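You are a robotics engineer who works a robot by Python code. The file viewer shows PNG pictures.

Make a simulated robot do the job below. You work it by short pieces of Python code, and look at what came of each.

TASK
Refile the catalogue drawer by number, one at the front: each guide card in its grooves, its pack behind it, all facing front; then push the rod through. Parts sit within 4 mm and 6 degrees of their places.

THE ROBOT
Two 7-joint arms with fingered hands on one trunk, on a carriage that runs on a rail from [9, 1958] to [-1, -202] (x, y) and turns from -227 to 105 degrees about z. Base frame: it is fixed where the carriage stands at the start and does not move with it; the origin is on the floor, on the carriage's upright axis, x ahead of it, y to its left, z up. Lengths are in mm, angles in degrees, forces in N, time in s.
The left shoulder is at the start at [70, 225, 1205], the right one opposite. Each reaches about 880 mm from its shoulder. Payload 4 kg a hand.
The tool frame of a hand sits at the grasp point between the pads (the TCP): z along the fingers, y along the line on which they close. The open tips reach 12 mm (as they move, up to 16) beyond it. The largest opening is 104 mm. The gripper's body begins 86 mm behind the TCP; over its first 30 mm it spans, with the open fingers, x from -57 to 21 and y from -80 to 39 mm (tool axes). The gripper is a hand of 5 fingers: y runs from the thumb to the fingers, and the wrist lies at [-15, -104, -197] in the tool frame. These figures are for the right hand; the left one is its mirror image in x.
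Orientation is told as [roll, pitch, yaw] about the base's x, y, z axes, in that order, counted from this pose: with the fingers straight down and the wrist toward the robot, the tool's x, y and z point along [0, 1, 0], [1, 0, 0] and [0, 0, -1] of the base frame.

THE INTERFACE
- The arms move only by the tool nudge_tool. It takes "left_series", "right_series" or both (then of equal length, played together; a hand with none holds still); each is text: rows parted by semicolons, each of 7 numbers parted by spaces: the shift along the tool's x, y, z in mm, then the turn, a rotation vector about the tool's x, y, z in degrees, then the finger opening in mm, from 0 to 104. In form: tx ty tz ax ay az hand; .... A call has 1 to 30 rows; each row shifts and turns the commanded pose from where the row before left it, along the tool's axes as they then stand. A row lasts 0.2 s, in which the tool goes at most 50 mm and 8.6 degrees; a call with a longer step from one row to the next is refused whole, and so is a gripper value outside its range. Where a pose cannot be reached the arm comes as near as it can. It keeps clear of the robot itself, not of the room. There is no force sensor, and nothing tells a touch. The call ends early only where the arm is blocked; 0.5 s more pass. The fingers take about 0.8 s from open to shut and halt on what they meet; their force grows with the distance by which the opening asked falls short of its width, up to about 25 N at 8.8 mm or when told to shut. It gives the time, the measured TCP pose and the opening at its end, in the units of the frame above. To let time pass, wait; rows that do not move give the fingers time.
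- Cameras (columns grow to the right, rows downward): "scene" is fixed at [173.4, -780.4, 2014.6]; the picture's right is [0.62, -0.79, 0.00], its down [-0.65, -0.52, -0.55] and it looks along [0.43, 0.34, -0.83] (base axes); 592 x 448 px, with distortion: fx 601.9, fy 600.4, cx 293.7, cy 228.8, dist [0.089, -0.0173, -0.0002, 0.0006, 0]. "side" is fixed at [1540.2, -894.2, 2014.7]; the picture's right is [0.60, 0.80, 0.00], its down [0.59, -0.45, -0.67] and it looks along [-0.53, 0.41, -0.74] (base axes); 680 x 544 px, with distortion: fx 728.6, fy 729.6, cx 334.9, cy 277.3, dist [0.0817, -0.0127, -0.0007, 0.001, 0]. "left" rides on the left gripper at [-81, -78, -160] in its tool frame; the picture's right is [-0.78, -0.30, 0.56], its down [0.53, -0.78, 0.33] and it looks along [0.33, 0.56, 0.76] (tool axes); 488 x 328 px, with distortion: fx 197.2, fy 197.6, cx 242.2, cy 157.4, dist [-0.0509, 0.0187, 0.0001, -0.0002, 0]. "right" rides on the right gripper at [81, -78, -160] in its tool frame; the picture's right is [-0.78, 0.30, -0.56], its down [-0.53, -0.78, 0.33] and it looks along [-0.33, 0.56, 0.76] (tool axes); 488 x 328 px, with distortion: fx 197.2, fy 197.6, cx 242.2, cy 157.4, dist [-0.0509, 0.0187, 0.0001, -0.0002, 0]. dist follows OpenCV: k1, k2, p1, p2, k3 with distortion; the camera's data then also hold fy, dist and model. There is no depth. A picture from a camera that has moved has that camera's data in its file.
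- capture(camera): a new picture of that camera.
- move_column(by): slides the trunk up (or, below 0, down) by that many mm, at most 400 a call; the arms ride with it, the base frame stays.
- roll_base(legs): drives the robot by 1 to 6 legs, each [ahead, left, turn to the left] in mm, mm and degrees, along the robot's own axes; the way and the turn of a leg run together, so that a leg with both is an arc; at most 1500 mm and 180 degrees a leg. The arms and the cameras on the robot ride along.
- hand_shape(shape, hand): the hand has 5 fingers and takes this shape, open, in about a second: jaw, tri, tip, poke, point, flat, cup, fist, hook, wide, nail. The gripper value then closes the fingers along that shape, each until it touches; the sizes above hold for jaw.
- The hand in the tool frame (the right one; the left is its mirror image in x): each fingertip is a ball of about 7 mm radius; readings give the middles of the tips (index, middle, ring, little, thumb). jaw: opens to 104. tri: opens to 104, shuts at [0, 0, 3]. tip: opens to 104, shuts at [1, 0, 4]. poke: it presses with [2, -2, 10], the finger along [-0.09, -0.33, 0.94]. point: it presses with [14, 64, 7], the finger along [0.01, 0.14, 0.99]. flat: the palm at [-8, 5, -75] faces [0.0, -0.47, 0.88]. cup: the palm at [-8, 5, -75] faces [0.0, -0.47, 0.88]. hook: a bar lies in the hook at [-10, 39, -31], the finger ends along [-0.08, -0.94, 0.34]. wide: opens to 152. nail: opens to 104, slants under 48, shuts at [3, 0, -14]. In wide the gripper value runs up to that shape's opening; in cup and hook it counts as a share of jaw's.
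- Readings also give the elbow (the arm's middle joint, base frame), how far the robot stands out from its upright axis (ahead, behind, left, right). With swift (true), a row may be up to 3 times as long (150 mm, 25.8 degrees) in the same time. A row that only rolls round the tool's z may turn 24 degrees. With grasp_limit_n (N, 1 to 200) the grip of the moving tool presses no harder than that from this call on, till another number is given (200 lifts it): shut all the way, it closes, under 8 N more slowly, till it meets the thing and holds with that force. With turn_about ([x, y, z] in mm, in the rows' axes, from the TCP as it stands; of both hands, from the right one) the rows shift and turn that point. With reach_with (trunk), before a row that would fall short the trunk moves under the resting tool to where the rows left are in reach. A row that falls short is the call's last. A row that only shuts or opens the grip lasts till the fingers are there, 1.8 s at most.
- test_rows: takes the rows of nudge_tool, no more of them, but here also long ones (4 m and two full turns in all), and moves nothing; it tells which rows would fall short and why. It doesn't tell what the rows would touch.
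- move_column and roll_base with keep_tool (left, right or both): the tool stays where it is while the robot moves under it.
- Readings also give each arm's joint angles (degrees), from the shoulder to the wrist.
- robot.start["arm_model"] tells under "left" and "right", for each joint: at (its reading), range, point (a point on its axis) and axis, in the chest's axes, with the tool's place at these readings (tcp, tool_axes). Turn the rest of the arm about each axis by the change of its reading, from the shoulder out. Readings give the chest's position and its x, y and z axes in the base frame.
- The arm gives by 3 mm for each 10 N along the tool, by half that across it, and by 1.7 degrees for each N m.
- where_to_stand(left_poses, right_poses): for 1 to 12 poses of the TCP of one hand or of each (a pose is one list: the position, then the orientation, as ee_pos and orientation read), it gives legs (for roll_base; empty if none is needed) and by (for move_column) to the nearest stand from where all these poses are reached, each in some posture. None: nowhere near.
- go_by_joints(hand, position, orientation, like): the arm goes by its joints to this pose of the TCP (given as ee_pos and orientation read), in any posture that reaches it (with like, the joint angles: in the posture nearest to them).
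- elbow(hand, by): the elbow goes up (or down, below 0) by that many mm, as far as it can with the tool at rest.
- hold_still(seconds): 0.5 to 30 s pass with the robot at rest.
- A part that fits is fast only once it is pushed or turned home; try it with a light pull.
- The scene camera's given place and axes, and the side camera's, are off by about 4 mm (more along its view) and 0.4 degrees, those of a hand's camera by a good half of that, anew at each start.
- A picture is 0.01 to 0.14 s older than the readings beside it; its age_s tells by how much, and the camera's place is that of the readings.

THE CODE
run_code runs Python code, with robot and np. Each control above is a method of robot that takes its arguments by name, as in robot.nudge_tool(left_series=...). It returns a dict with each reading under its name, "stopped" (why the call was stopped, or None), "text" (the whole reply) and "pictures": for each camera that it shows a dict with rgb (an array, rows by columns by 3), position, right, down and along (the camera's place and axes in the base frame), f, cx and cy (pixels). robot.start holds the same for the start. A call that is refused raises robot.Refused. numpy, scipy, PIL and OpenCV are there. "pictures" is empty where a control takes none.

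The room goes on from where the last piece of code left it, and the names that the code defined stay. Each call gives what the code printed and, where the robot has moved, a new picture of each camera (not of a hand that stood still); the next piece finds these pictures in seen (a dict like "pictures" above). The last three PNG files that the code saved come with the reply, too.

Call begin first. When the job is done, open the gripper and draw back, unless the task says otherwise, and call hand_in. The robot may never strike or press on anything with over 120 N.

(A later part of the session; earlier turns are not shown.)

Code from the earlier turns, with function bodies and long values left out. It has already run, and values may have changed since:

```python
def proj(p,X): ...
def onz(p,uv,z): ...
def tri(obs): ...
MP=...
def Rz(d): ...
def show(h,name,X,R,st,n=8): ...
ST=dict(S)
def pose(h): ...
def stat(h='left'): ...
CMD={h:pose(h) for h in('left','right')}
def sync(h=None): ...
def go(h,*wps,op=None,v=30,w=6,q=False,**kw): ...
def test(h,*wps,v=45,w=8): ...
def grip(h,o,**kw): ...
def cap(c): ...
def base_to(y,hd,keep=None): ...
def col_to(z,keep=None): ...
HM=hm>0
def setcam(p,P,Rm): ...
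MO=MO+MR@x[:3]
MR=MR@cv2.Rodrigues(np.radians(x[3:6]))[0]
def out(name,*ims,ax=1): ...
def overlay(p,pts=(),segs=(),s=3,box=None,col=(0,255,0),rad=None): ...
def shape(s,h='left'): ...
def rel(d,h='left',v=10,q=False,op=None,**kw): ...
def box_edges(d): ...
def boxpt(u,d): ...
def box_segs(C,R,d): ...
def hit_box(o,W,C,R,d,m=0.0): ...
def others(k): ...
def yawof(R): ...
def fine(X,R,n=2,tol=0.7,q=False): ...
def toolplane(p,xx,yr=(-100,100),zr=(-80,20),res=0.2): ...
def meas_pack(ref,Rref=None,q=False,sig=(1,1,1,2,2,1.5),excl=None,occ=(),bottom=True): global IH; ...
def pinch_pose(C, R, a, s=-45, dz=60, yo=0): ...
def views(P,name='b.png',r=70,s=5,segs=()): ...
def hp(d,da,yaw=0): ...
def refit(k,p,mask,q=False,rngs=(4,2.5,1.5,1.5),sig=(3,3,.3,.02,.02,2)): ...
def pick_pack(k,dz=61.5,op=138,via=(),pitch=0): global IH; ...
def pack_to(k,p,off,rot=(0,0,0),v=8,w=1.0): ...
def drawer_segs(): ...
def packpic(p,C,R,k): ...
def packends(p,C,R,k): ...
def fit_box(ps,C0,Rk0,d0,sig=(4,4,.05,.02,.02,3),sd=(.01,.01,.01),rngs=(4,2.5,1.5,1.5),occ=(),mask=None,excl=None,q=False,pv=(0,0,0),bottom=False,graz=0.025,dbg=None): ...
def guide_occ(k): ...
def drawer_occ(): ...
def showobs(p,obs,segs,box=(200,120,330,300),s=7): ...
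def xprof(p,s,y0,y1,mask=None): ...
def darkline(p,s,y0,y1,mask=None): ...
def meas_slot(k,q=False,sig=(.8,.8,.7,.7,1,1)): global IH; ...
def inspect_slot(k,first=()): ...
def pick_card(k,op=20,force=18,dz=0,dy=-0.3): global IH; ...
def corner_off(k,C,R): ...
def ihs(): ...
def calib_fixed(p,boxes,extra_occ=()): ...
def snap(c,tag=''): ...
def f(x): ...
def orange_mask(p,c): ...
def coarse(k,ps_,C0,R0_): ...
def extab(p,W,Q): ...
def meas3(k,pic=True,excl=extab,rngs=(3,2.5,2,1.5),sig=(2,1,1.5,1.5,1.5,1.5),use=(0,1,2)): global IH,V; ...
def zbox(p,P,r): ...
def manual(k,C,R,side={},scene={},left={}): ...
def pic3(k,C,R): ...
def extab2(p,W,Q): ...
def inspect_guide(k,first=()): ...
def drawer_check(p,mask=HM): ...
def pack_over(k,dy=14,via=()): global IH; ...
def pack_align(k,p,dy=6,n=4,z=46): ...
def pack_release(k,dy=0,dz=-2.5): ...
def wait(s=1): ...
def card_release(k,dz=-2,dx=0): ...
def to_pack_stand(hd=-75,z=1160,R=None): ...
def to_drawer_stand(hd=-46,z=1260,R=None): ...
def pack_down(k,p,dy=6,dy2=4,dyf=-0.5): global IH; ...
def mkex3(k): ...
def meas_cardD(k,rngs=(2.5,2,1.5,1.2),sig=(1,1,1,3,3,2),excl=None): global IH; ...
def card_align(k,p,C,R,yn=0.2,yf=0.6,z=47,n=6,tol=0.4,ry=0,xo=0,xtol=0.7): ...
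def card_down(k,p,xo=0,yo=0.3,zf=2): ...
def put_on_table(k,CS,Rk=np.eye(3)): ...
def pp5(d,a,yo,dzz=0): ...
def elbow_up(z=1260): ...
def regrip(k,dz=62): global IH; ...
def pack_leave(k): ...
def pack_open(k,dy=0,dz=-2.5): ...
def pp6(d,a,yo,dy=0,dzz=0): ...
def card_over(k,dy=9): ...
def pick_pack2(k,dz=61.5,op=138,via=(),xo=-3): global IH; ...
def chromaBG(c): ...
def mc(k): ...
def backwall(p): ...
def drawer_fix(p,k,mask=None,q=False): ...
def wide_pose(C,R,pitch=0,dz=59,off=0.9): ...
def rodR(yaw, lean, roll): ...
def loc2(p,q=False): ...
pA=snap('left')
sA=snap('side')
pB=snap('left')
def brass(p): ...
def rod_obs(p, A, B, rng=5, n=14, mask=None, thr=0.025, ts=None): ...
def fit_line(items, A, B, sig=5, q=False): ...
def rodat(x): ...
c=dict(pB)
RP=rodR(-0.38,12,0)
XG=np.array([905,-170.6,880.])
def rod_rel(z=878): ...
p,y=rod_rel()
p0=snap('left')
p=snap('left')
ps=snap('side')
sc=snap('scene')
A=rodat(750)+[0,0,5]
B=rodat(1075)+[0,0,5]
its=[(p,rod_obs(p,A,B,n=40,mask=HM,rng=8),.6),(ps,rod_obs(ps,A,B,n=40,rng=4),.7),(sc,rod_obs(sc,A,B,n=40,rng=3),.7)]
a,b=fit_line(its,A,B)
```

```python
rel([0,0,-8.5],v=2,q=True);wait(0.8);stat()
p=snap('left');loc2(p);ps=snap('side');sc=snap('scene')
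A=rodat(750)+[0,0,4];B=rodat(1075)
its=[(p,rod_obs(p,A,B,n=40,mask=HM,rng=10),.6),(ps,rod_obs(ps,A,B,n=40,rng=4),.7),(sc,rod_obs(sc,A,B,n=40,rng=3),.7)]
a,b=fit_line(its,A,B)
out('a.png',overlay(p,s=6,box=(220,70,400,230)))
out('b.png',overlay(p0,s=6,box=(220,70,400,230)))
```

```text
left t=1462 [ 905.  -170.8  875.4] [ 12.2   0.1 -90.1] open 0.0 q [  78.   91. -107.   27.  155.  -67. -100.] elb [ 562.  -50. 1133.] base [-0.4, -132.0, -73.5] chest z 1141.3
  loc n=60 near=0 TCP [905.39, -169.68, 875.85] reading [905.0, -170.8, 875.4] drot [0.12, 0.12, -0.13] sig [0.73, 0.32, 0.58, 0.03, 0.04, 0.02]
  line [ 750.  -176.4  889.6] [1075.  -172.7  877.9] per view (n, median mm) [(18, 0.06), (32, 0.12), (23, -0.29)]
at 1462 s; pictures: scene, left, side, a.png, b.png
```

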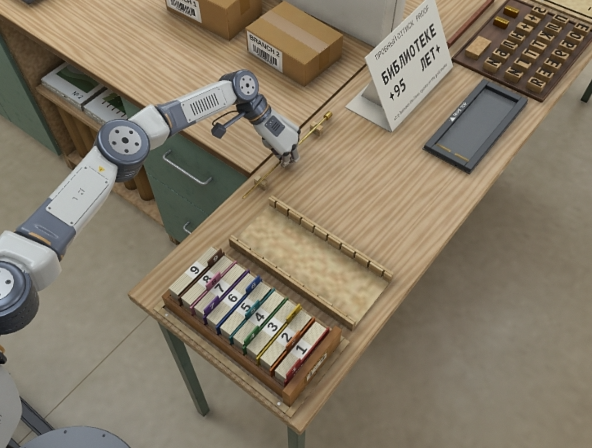

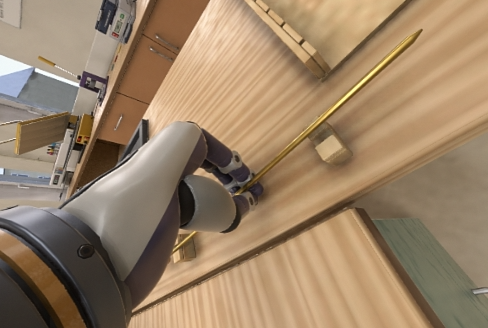

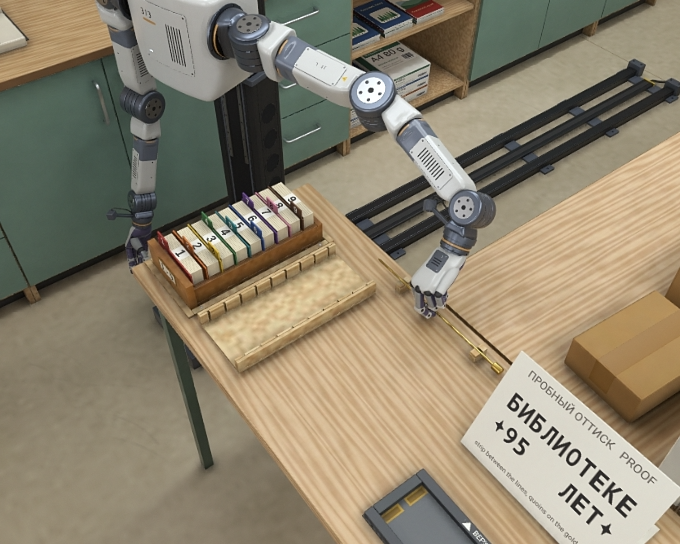

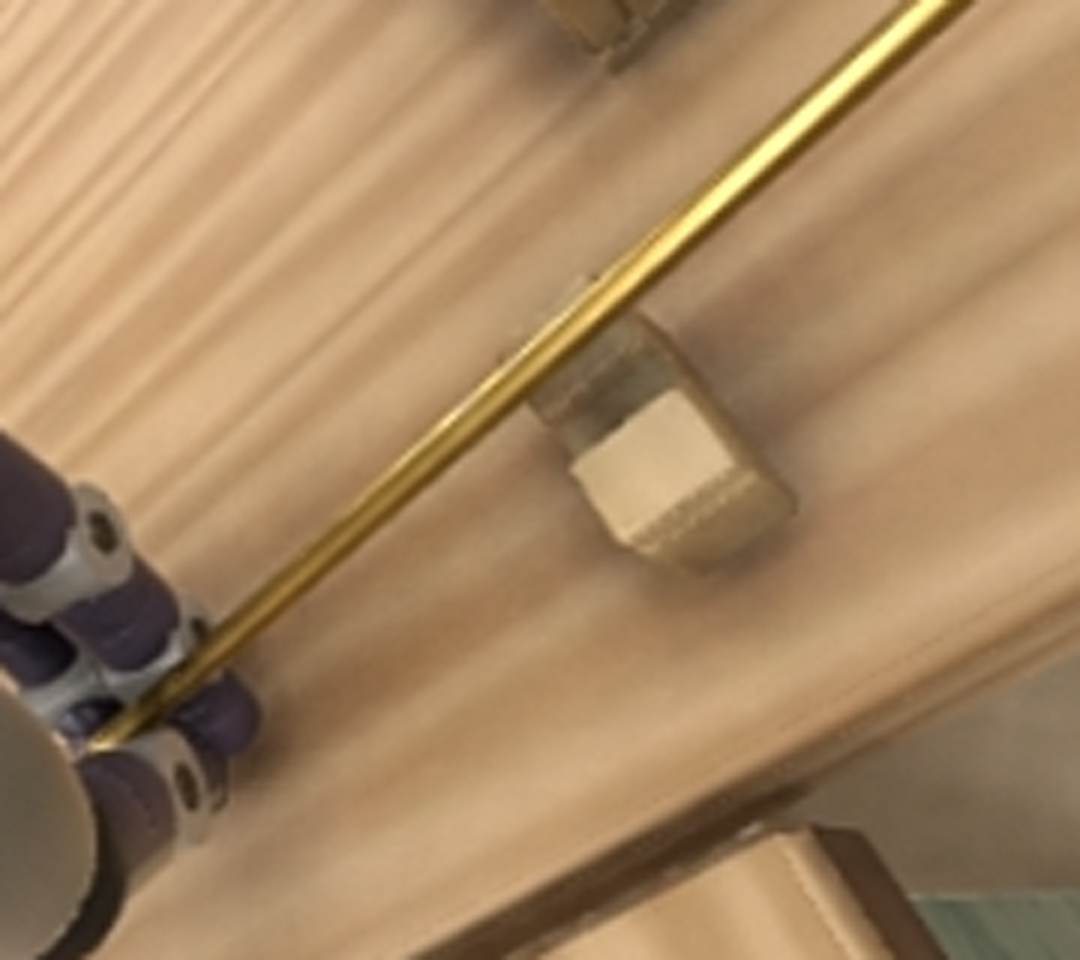

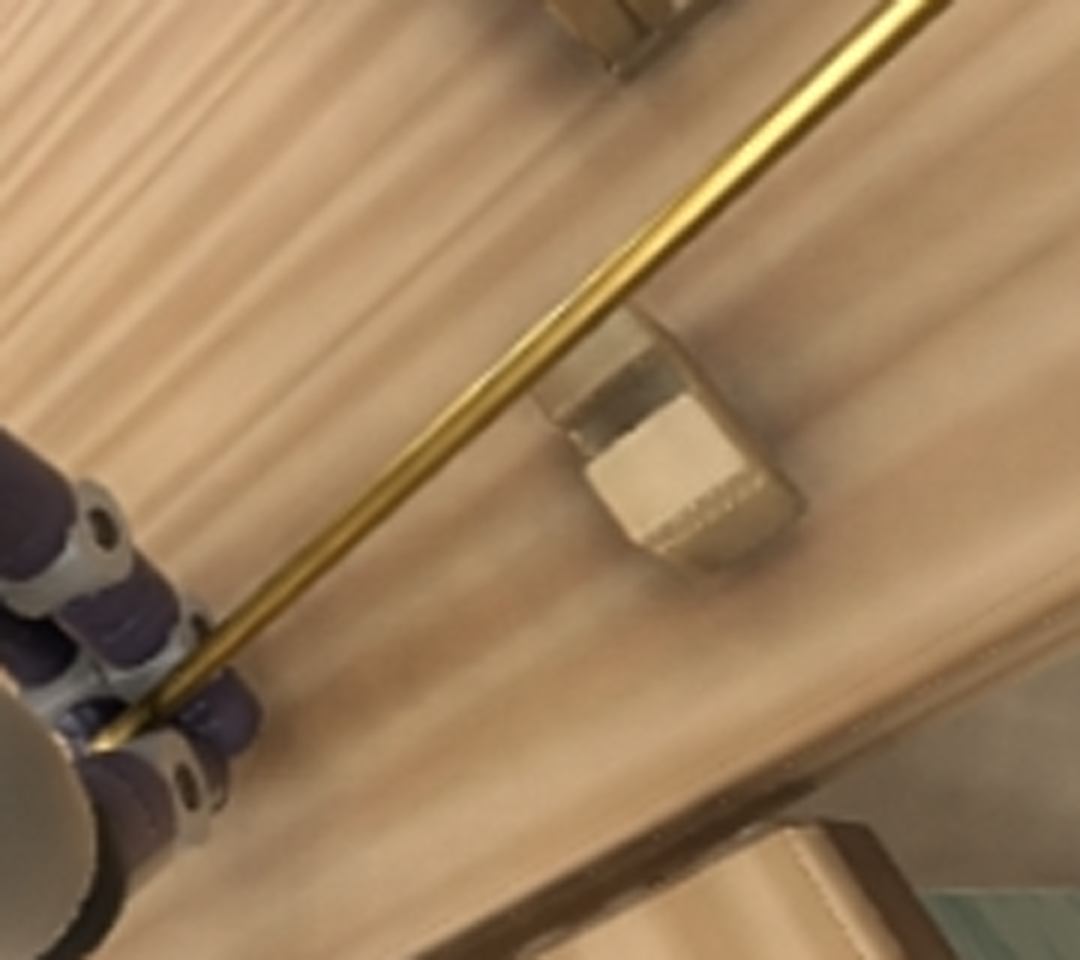

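```python
rel([0,3,0],v=1.5,q=True);wait(0.6)
def rod3(A,B,rng=10,q=False):
    p=snap('left');loc2(p,q=True);ps=snap('side');sc=snap('scene')
    for r_ in (rng,4):
        its=[(p,rod_obs(p,A,B,n=40,mask=HM,rng=r_),.6),(ps,rod_obs(ps,A,B,n=40,rng=min(4,r_*0.6)),.7),(sc,rod_obs(sc,A,B,n=40,rng=min(3,r_*0.5)),.7)]
        A,B=fit_line(its,A,B,q=q or r_!=4)
    return p,ps,sc,A,B
p,ps,sc,a,b=rod3(a+[0,5,0],b);print('at near block',a+(b-a)*70/325)
rel([0,0,-2],v=1,q=True);wait(0.6);p,ps,sc,a,b=rod3(a,b);print('at near block',a+(b-a)*70/325);stat()
out('a.png',overlay(p,s=6,box=(220,70,400,230)))
```

```text
line [ 750.1 -172.2  890.7] [1075.  -173.2  877.3] per view (n, median mm) [(21, -0.05), (30, 0.23), (25, -0.37)]
at near block [ 820.1 -172.4  887.8]
  line [ 749.9 -168.6  886.4] [1074.9 -173.1  876.4] per view (n, median mm) [(21, -0.05), (30, 0.2), (26, -0.46)]
at near block [ 819.9 -169.6  884.2]
left t=1465 [ 906.  -167.3  873. ] [ 12.2   0.1 -90.1] open 0.0 q [  77.   90. -108.   26.  157.  -67. -101.] elb [ 566.  -51. 1130.] base [-0.4, -132.0, -73.5] chest z 1141.3
at 1465 s; pictures: scene, left, side, a.png
```

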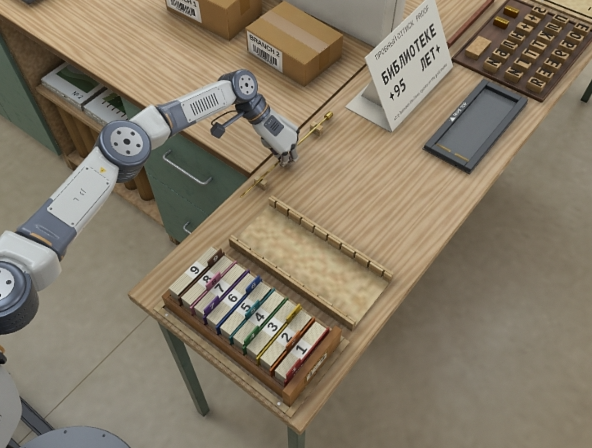

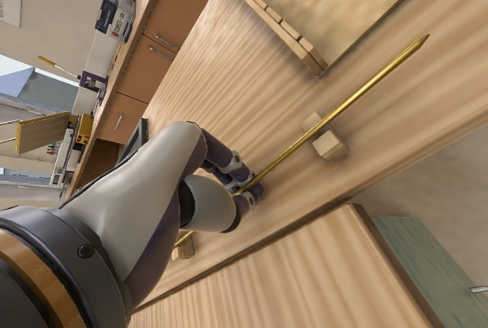

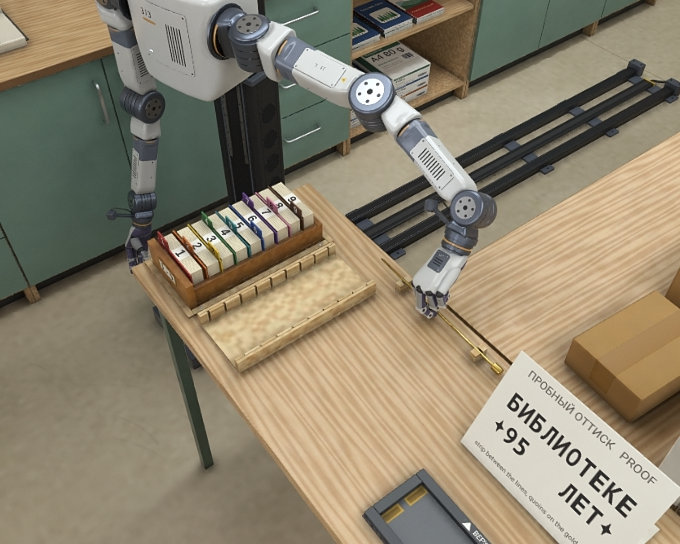

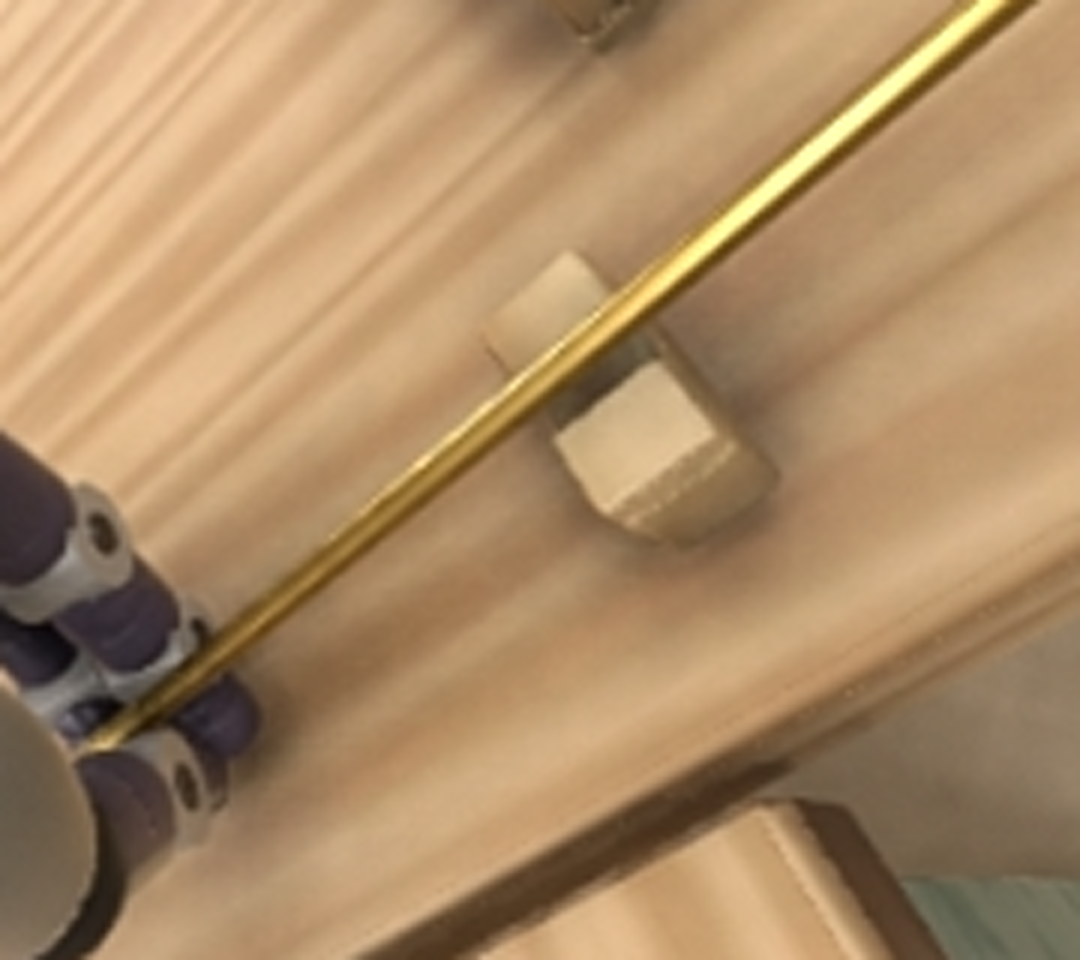

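```python
for o in (4,8,12,16,22):
    grip('left',o)
wait(0.6);print(ST['left_fingertips'])
p,ps,sc,a,b=rod3(rodat(750),rodat(1075));stat()
out('a.png',overlay(p,s=6,box=(220,70,400,230)))
```

```text
opening 4.1
opening 7.6
opening 14.0
opening 14.6
opening 21.8
[[-9.3, 20.1, 4.7], [9.2, 18.6, 4.6], [24.4, -6.6, -55.8], [36.1, -7.9, -61.6], [-0.1, -19.1, 2.7]]
  line [ 750.  -167.4  876.6] [1075.  -172.8  877.3] per view (n, median mm) [(21, -0.03), (28, 0.15), (28, -0.42)]
left t=1470 [ 906.5 -168.1  874.9] [ 12.1   0.2 -90.1] open 20.6 q [  77.   90. -108.   26.  157.  -67. -101.] elb [ 566.  -51. 1130.] base [-0.4, -132.0, -73.5] chest z 1141.3
at 1469 s; pictures: scene, left, side, a.png
```

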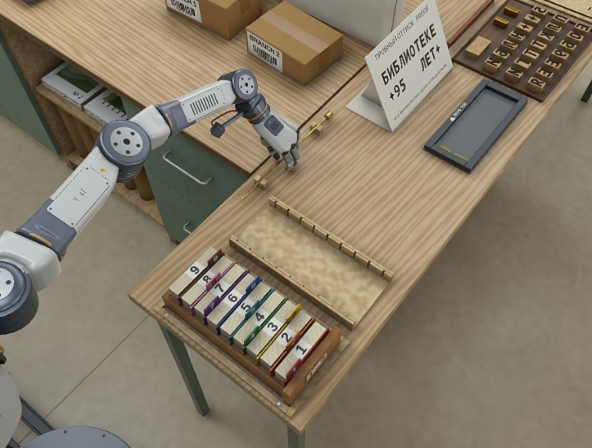

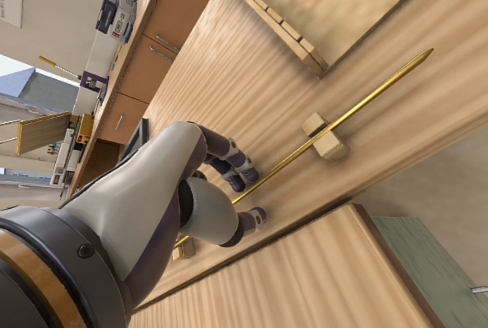

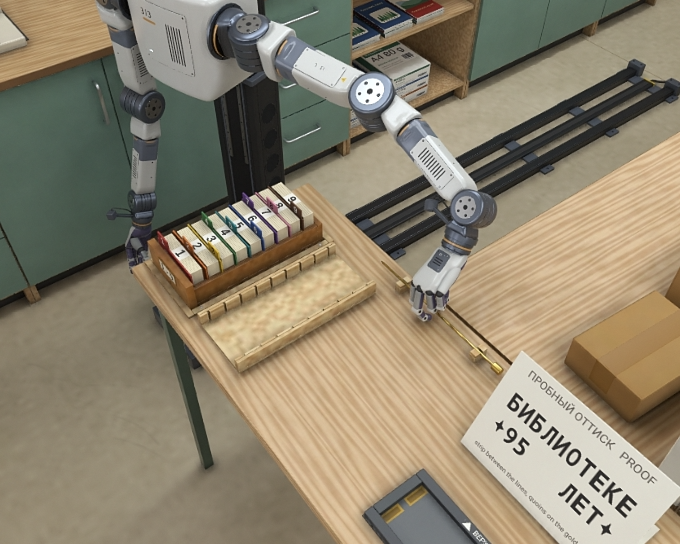

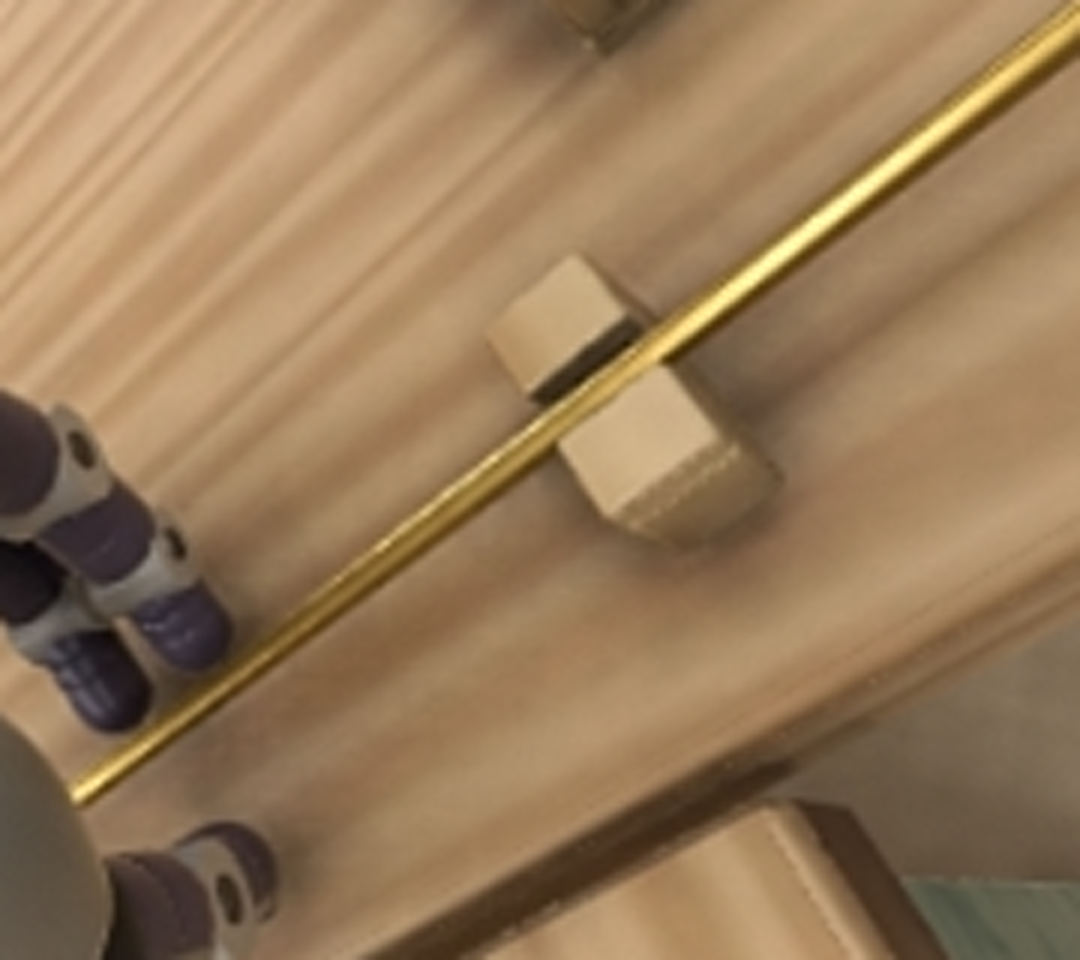

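```python
rel([0,0,30],v=8,q=True)
print('desk corner',tri([(pB,(364.5,209.5)),(pA,(292.5,312.5))]))
for x,lean,yo in((995,35,0),(1005,35,10),(1005,40,0),(1005,40,8),(1005,45,0)):
    for st in [(-132,-73,1141),(-132,-73,1110),(-90,-73,1110)]:
        show('left','x%d lean%d yo%d'%(x,lean,yo),[x,-172,878],Rz(yo)@rodR(0,lean,0),st)
for x,lean in((848,-7),(853,-7),(848,-10),(858,-4)):
    for st in [(-132,-73,1110),(-70,-73,1110)]:
        show('left','final x%d lean%d'%(x,lean),[x,-171,879],rodR(0,lean,0),st)
print(MP['left']['rng'])
out('a.png',overlay(pA,s=8,box=(260,280,340,328)),overlay(pB,s=8,box=(330,190,410,238)))
```

```text
desk corner (array([ 823.9, -132.3,  968.6]), [28.2, 28.2])
left x995 lean35 yo0 (-132, -73, 1141) FAIL 10 [  29.   77.    3.   13.  100.  -60. -117.] elbow [ 568.  -88. 1085.]
left x995 lean35 yo0 (-132, -73, 1110) FAIL 2 [  49.   78.   -1.    7.   86.  -63. -118.] elbow [ 573. -100. 1078.]
left x995 lean35 yo0 (-90, -73, 1110) margin 5 [  71.   71.   96.    7.  -32.  -63. -121.] elbow [ 574.  -79. 1078.]
left x1005 lean35 yo10 (-132, -73, 1141) margin 12 [  64.   68.  104.   14.  -32.  -59. -119.] elbow [ 572. -128. 1089.]
left x1005 lean35 yo10 (-132, -73, 1110) margin 19 [  43.   69.   56.   21.   29.  -64. -106.] elbow [ 568. -116. 1039.]
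left x1005 lean35 yo10 (-90, -73, 1110) margin 21 [ 41.  82. -37.  23. 117. -46. -95.] elbow [ 571.  -43. 1074.]
left x1005 lean40 yo0 (-132, -73, 1141) FAIL 3 [ 34.  77.  -5.   9. -72.  55.  56.] elbow [ 569.  -95. 1085.]
left x1005 lean40 yo0 (-132, -73, 1110) margin 7 [ 46.  80. -38.   9. -52.  56.  57.] elbow [ 572.  -95. 1072.]
left x1005 lean40 yo0 (-90, -73, 1110) margin 16 [  45.   69.   46.   18.   41.  -63. -117.] elbow [ 569.  -81. 1043.]
left x1005 lean40 yo8 (-132, -73, 1141) margin 26 [  19.   67.   48.   28.   58.  -57. -106.] elbow [ 556.  -89. 1033.]
left x1005 lean40 yo8 (-132, -73, 1110) margin 29 [-19.  94. -22.  31.  -5.  36.  63.] elbow [ 567.  -55. 1118.]
left x1005 lean40 yo8 (-90, -73, 1110) margin 31 [  59.   57.   79.   33.   -5.  -66. -118.] elbow [ 561. -144. 1026.]
left x1005 lean45 yo0 (-132, -73, 1141) margin 22 [  14.   69.   46.   24.   73.  -57. -120.] elbow [ 556.  -77. 1039.]
left x1005 lean45 yo0 (-132, -73, 1110) margin 27 [  36.   64.   71.   29.   30.  -68. -123.] elbow [ 560. -121. 1009.]
left x1005 lean45 yo0 (-90, -73, 1110) margin 29 [   4.   76.   21.   31.  101.  -48. -109.] elbow [ 560.  -17. 1035.]
left final x848 lean-7 (-132, -73, 1110) margin 20 [ 12.  87. -15.  22. -51.  89.  96.] elbow [ 567.  -57. 1092.]
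left final x848 lean-7 (-70, -73, 1110) margin 24 [ 39.  83. -31.  26. 118. -87. -76.] elbow [ 570.  -15. 1082.]
left final x853 lean-7 (-132, -73, 1110) margin 10 [ 45.  81. -13.  12.  94. -96. -86.] elbow [ 572.  -87. 1083.]
left final x853 lean-7 (-70, -73, 1110) margin 17 [ 45.  77.  -9.  19.  90. -93. -78.] elbow [ 572.  -40. 1069.]
left final x848 lean-10 (-132, -73, 1110) FAIL 3 [  58.   77.   27.    7.   41. -101.  -88.] elbow [ 574.  -99. 1090.]
left final x848 lean-10 (-70, -73, 1110) margin 6 [ 83.  70. 111.   8. 113.  97.  90.] elbow [ 576.  -71. 1090.]
left final x858 lean-4 (-132, -73, 1110) margin 20 [  9.  83.  12.  22. 105. -91. -83.] elbow [ 566.  -59. 1075.]
left final x858 lean-4 (-70, -73, 1110) margin 24 [ 30.  78.   3.  26.  92. -91. -76.] elbow [ 569.  -24. 1060.]
[[ -66.  170.]
 [ -23.  147.]
 [-147.  147.]
 [   2.  144.]
 [-164.  164.]
 [-115.  115.]
 [-172.  172.]]
at 1471 s; pictures: scene, left, side, a.png
```

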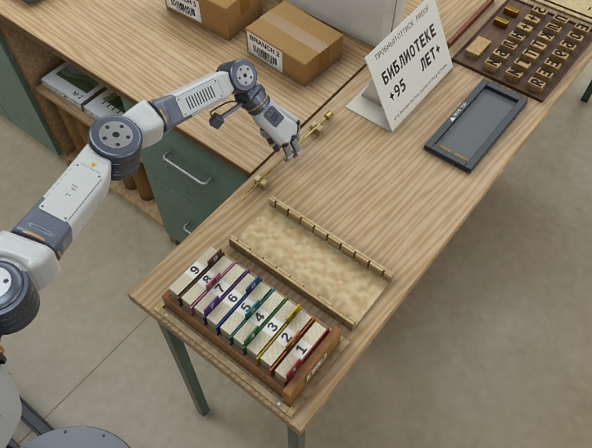

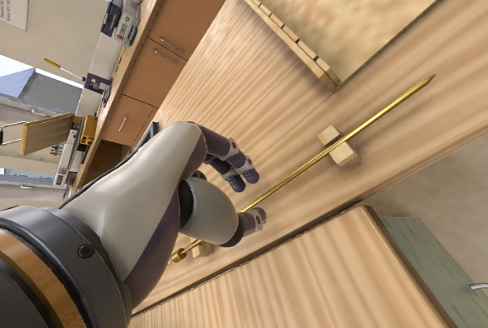

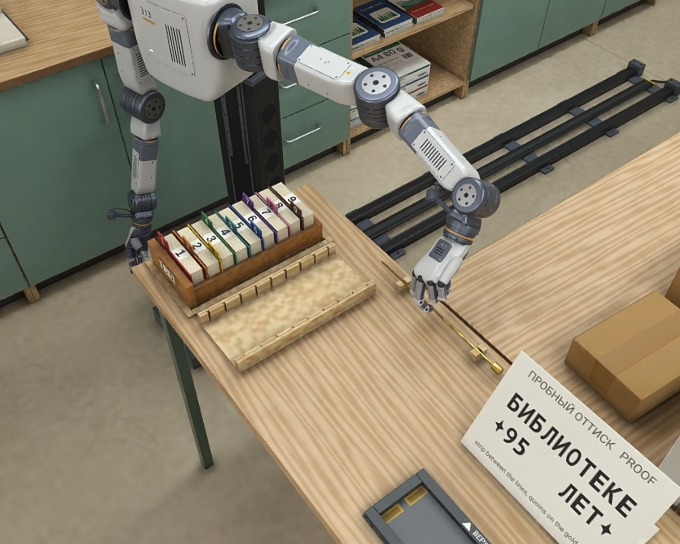

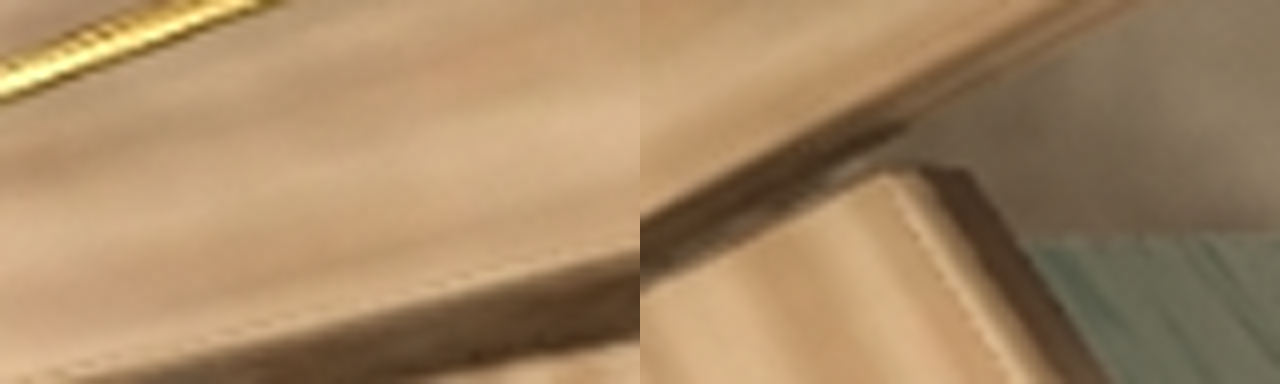

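```python
print('desk corner',tri([(pB,(361,211.5)),(pA,(386.5,310)),(sA,(424.5,286.5))]))
r=go('left',([870,-175,950],rodR(0,20,0)),v=12,q=True)
base_to(-85,-73,keep='left');col_to(1115,keep='left')
RT=Rz(5)@rodR(0,40,0)
test('left',([985,-172,915],RT),([1003,-172,878],RT),([900,-171,880],RT))
```

```text
desk corner (array([ 837.5, -123.5,  846.9]), [0.8, 1.0, 0.4])
[]
left t=1474 [ 871.  -176.1  946.8] [ 19.8   0.  -90. ] open 21.1 q [ 85. 106. -88.  63. 120. -56. -75.] elb [ 534.   74. 1149.] base [-3.9, -87.4, -73.4] chest z 1141.3
left t=1475 [ 870.9 -175.9  946.7] [ 19.8   0.  -90. ] open 21.1 q [ 84. 106. -82.  63. 117. -59. -73.] elb [ 534.   77. 1124.] base [-3.9, -87.2, -73.4] chest z 1115.1
every row is in reach
left fingertips at the last pose, as now bent (base frame): [[897.0, -190.0, 871.0], [911.0, -189.0, 883.0], [882.0, -166.0, 939.0], [887.0, -165.0, 951.0], [900.0, -153.0, 878.0]]
at 1475 s; pictures: scene, right, left, side
```

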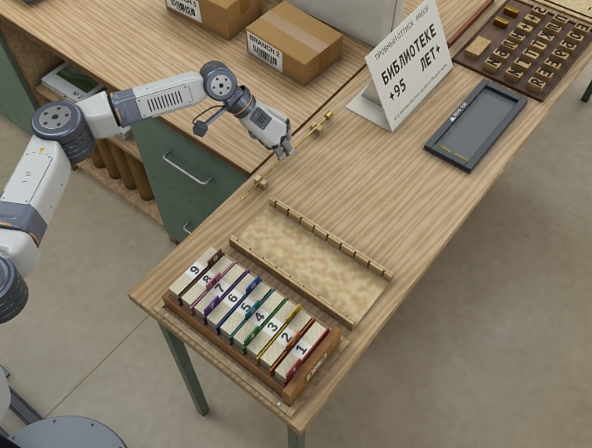

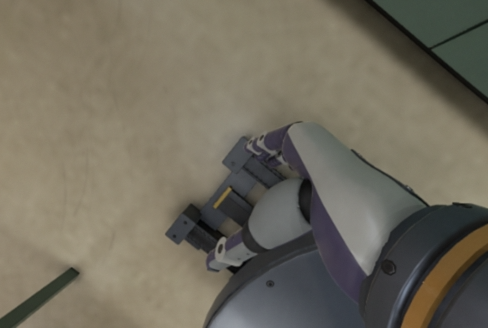

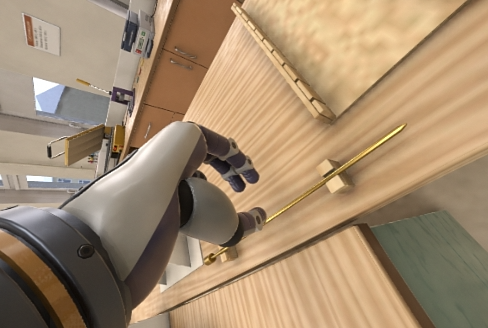

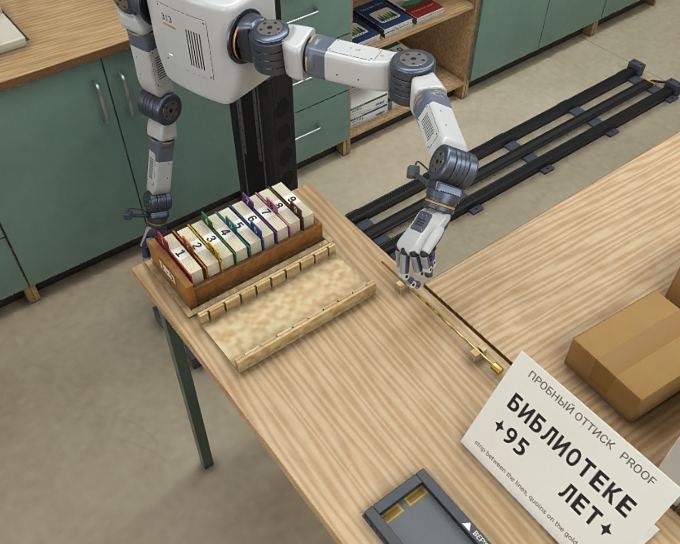

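```python
r=go('left',([950,-172,950],RT),v=12,q=True)
shape('tip')
for o in (20,8,4,1):
    grip('left',o,grasp_limit_n=5);wait(0.5);print(o,ST['left_fingertips'])
grip('left',20)
r=go('left',([1000,-172,900],RT),v=10);wait(0.7)
p=snap('left');loc2(p);ps=snap('side')
out('a.png',overlay(p,s=4,box=(140,60,400,260),segs=[(rodat(800),rodat(1080))]));out('b.png',overlay(ps,s=6,box=(400,250,540,390)))
```

```text
tip 100.2 [[-2.0, 53.5, 3.7], [8.8, -4.0, -44.9], [24.4, -6.6, -55.8], [36.1, -7.9, -61.6], [0.0, -59.0, 2.2]]
opening 19.1
20 [[0.6, 16.9, 5.0], [7.8, -3.2, -47.1], [25.1, -7.0, -55.4], [36.1, -7.9, -61.6], [-0.2, -18.9, 3.1]]
opening 7.1
8 [[-0.9, 11.3, 4.7], [7.9, -3.5, -47.7], [24.9, -7.1, -54.9], [36.1, -7.9, -61.6], [0.3, -12.3, 3.6]]
opening 2.8
4 [[-0.6, 9.5, 3.9], [8.6, -3.3, -48.3], [24.8, -6.2, -55.6], [36.1, -7.9, -61.6], [0.6, -10.1, 2.9]]
opening 0.0
1 [[-2.1, 5.3, 4.4], [8.2, -2.7, -53.4], [24.7, -7.5, -61.8], [36.9, -6.6, -66.1], [0.0, -5.9, 3.1]]
opening 18.5
left t=1487 [ 999.9 -170.8  901.2] [ 39.8   0.  -85.1] open 19.0 q [  85.   89. -102.   32.  143.  -39. -105.] elb [ 568.  -11. 1108.] base [-3.9, -87.2, -73.4] chest z 1115.1
   err [-0.1  1.2  1.2] [-0.   0.2 -0.1]
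  loc n=16 near=0 TCP [998.9, -169.45, 901.25] reading [1000.0, -171.2, 900.9] drot [-0.03, -0.11, -0.01] sig [0.82, 0.34, 0.76, 0.04, 0.09, 0.04]
at 1488 s; pictures: scene, left, side, a.png, b.png
```

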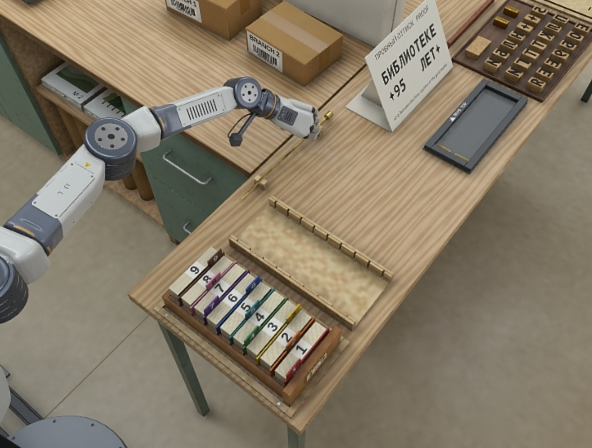

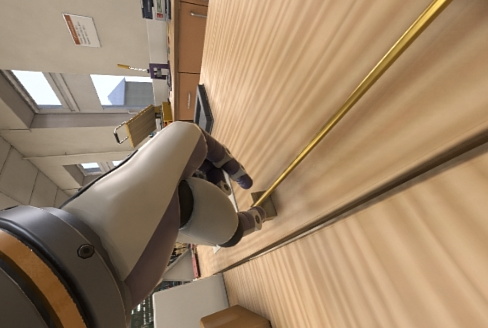

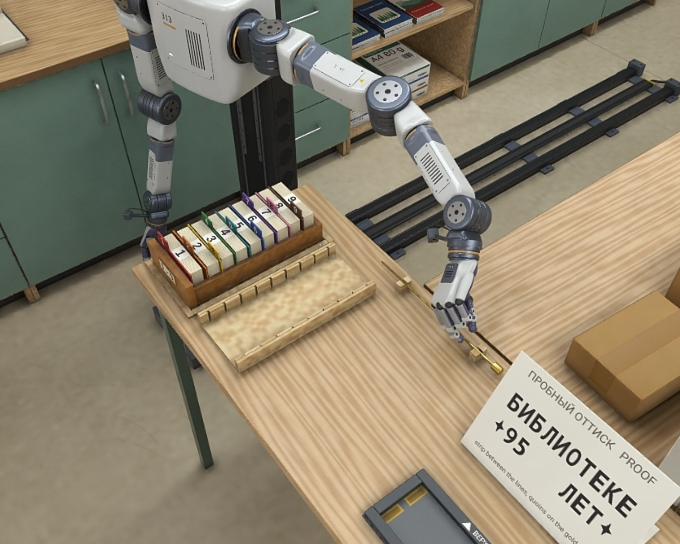

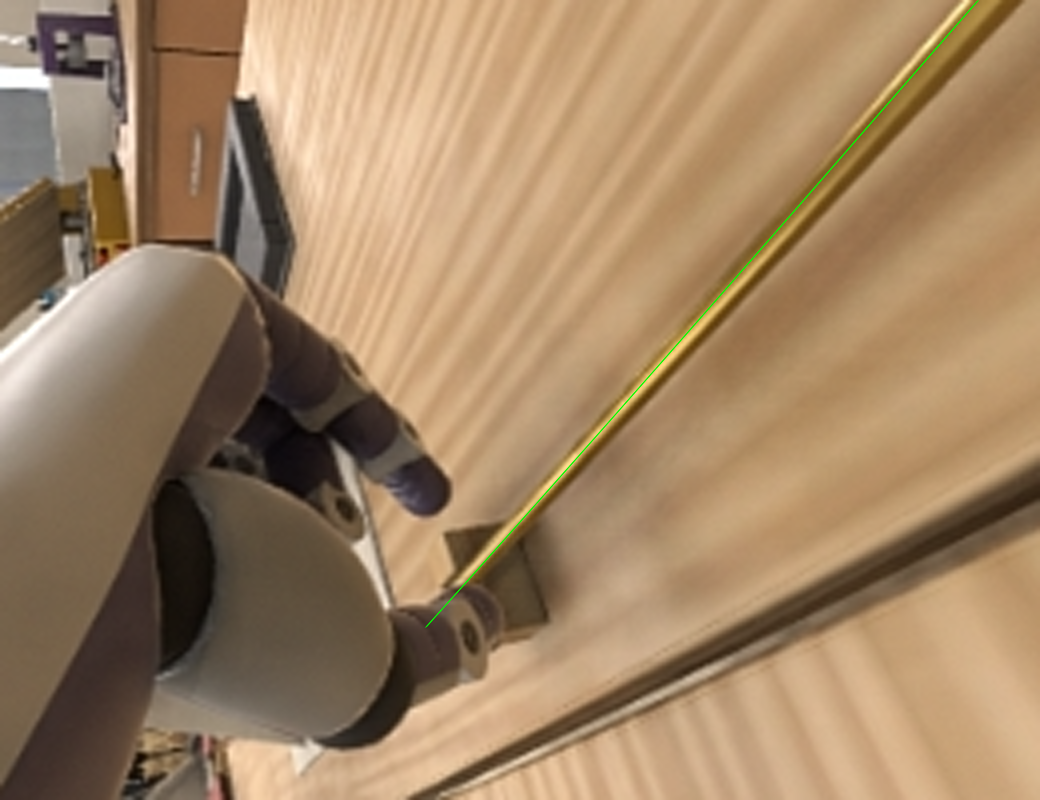

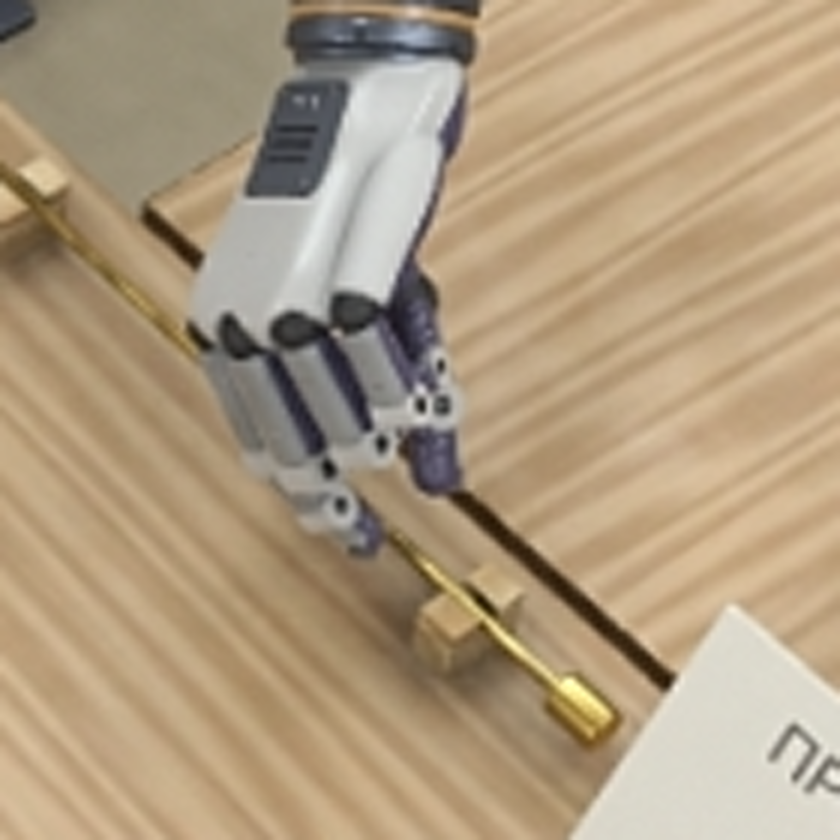

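```python
CMD['left']=(p['X'],p['R']);r=go('left',([1001,-171.2,880],RT),v=5);wait(0.5)
grip('left',7);grip('left',1,grasp_limit_n=5);wait(0.8);print(ST['left_fingertips'])
rel([0,0,6],v=1.5,q=True);wait(0.8);print(ST['left_fingertips'],ST['left_opening']);stat()
p,ps,sc,a,b=rod3(rodat(750)+[0,1,-2],rodat(1075)+[0,0,8])
out('a.png',overlay(p,s=5,box=(170,100,370,260),segs=[(a,b)]));out('b.png',overlay(ps,s=6,box=(370,250,530,390),segs=[(a,b)]))
```

```text
left t=1489 [1002.  -173.5  881.1] [ 40.2   0.  -85. ] open 19.0 q [  79.   88. -104.   30.  154.  -37. -110.] elb [ 568.  -23. 1102.] base [-3.9, -87.2, -73.4] chest z 1115.1
   err [ 1.  -2.3  1.1] [ 0.  -0.2 -0. ]
opening 7.5
opening 0.2
[[-2.3, 4.7, 4.1], [9.4, -3.2, -53.1], [25.4, -5.6, -61.6], [36.8, -7.1, -66.8], [0.5, -7.8, 2.2]]
[[-2.0, 2.6, 3.2], [9.7, -3.1, -56.5], [24.5, -4.7, -64.1], [35.6, -6.3, -69.1], [-0.2, -4.0, 2.3]] 0.2
left t=1495 [1004.  -174.2  884.2] [ 40.   -0.1 -85.1] open 0.2 q [  81.   88. -104.   31.  151.  -37. -109.] elb [ 570.  -18. 1103.] base [-3.9, -87.2, -73.4] chest z 1115.1
  line [ 750.  -169.7  875.2] [1074.7 -177.3  894.2] per view (n, median mm) [(17, 0.06), (30, 0.16), (27, -0.58)]
at 1495 s; pictures: scene, left, side, a.png, b.png
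```

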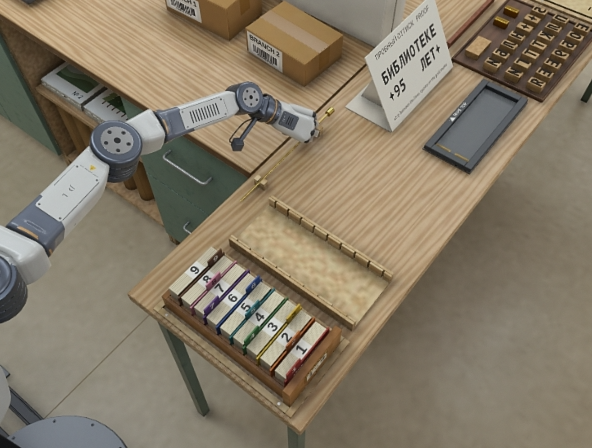

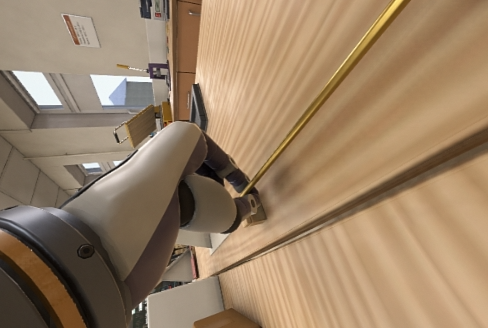

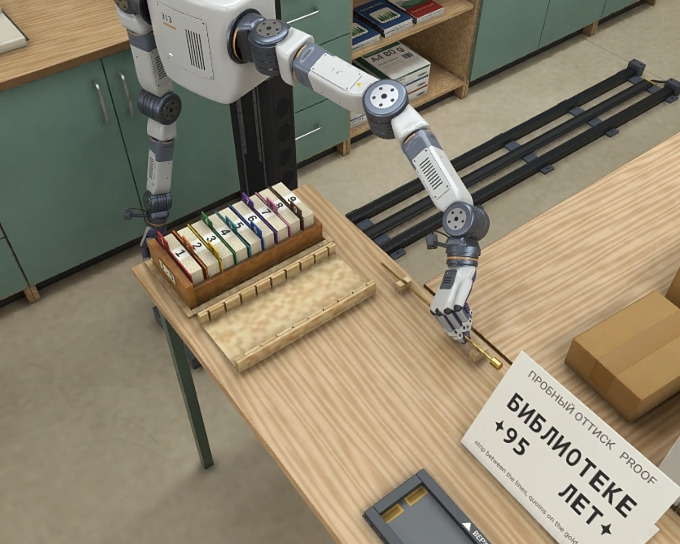

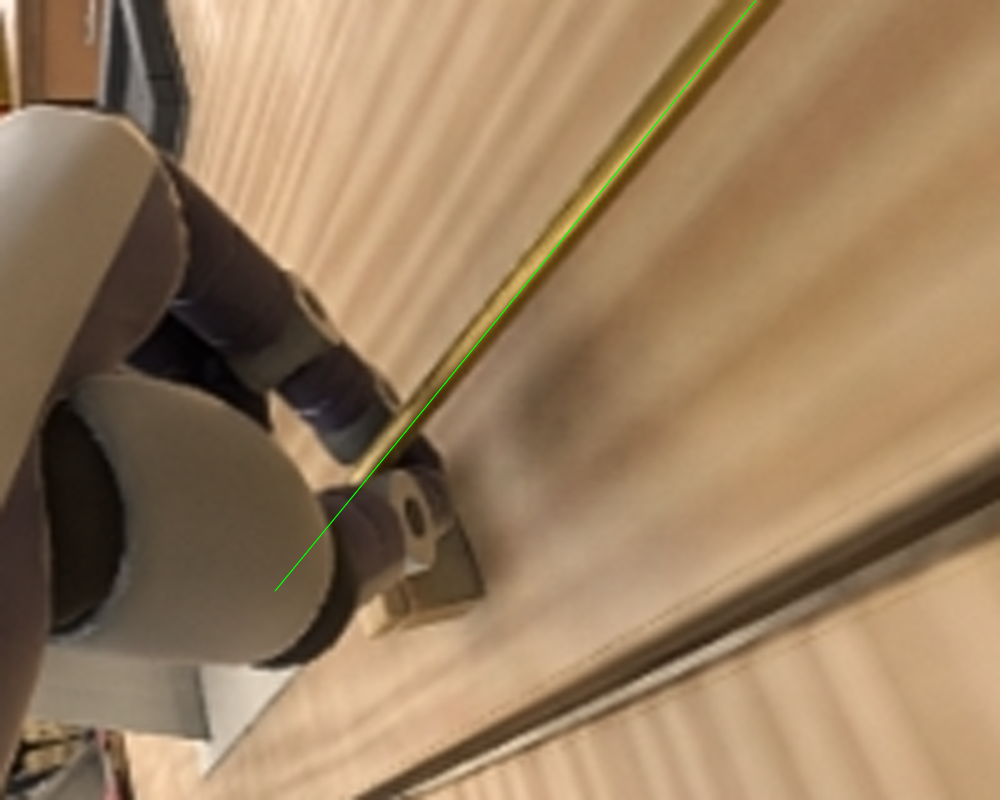

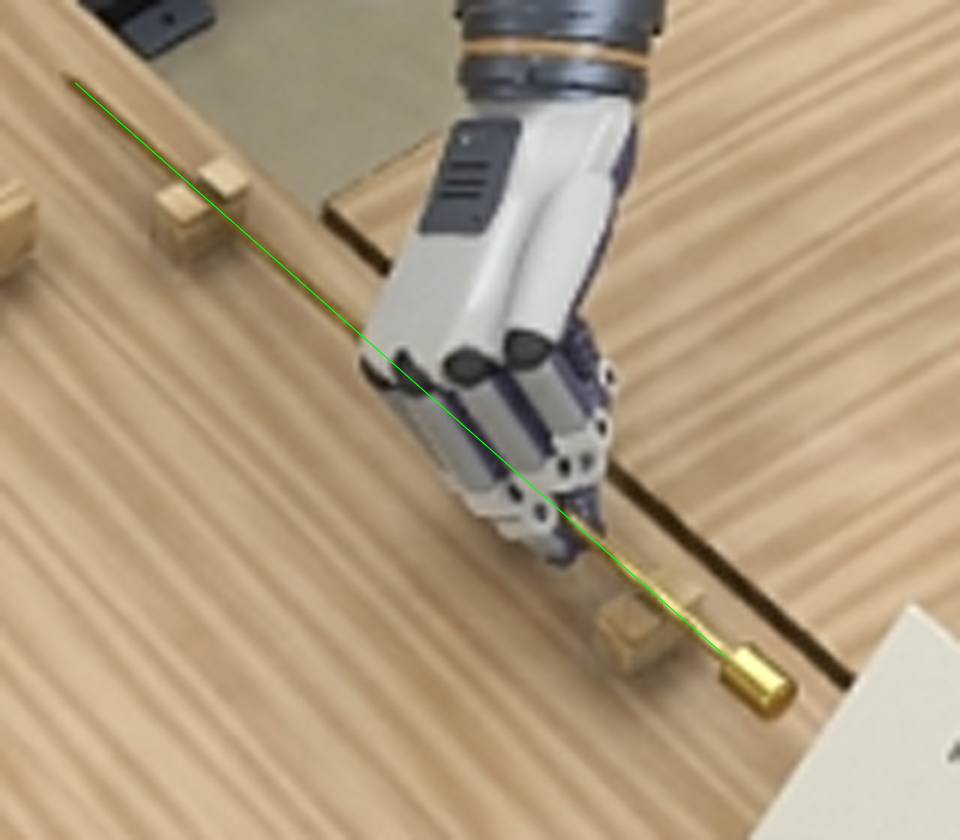

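```python
X0=CMD['left'][0].copy()
r=go('left',(X0+[-30,1.2,-1.2],RT),v=3,q=True);wait(0.6)
p,ps,sc,a,b=rod3(a+[-30,0,-2],b+[-30,0,-1]);print(ST['left_fingertips'])
zk=b[2]
if zk>890:
    r=go('left',(X0+[-76,2.5,-4],RT),v=3,q=True);wait(0.6)
    p,ps,sc,a,b=rod3(a+[-46,0,-3],b+[-46,0,-2]);stat()
out('a.png',overlay(p,s=5,box=(170,100,370,260),segs=[(a,b)]));out('b.png',overlay(ps,s=6,box=(345,225,525,385),segs=[(a,b)]))
```

```text
line [ 720.  -168.1  873.4] [1044.6 -176.1  895.3] per view (n, median mm) [(17, -0.01), (29, 0.14), (29, -0.27)]
[[-2.1, 1.8, 3.1], [9.7, -3.1, -56.5], [24.5, -4.7, -64.1], [35.6, -6.3, -69.1], [-1.1, -5.1, 1.6]]
  line [ 674.3 -164.8  868. ] [ 998.5 -177.3  893.7] per view (n, median mm) [(17, -0.04), (30, 0.22), (29, -0.21)]
left t=1502 [ 927.1 -172.3  881.9] [ 40.   -0.1 -85.1] open 0.2 q [ 77. 105. -97.  67. 124. -24. -82.] elb [ 535.   76. 1128.] base [-3.9, -87.2, -73.4] chest z 1115.0
at 1502 s; pictures: scene, left, side, a.png, b.png
```

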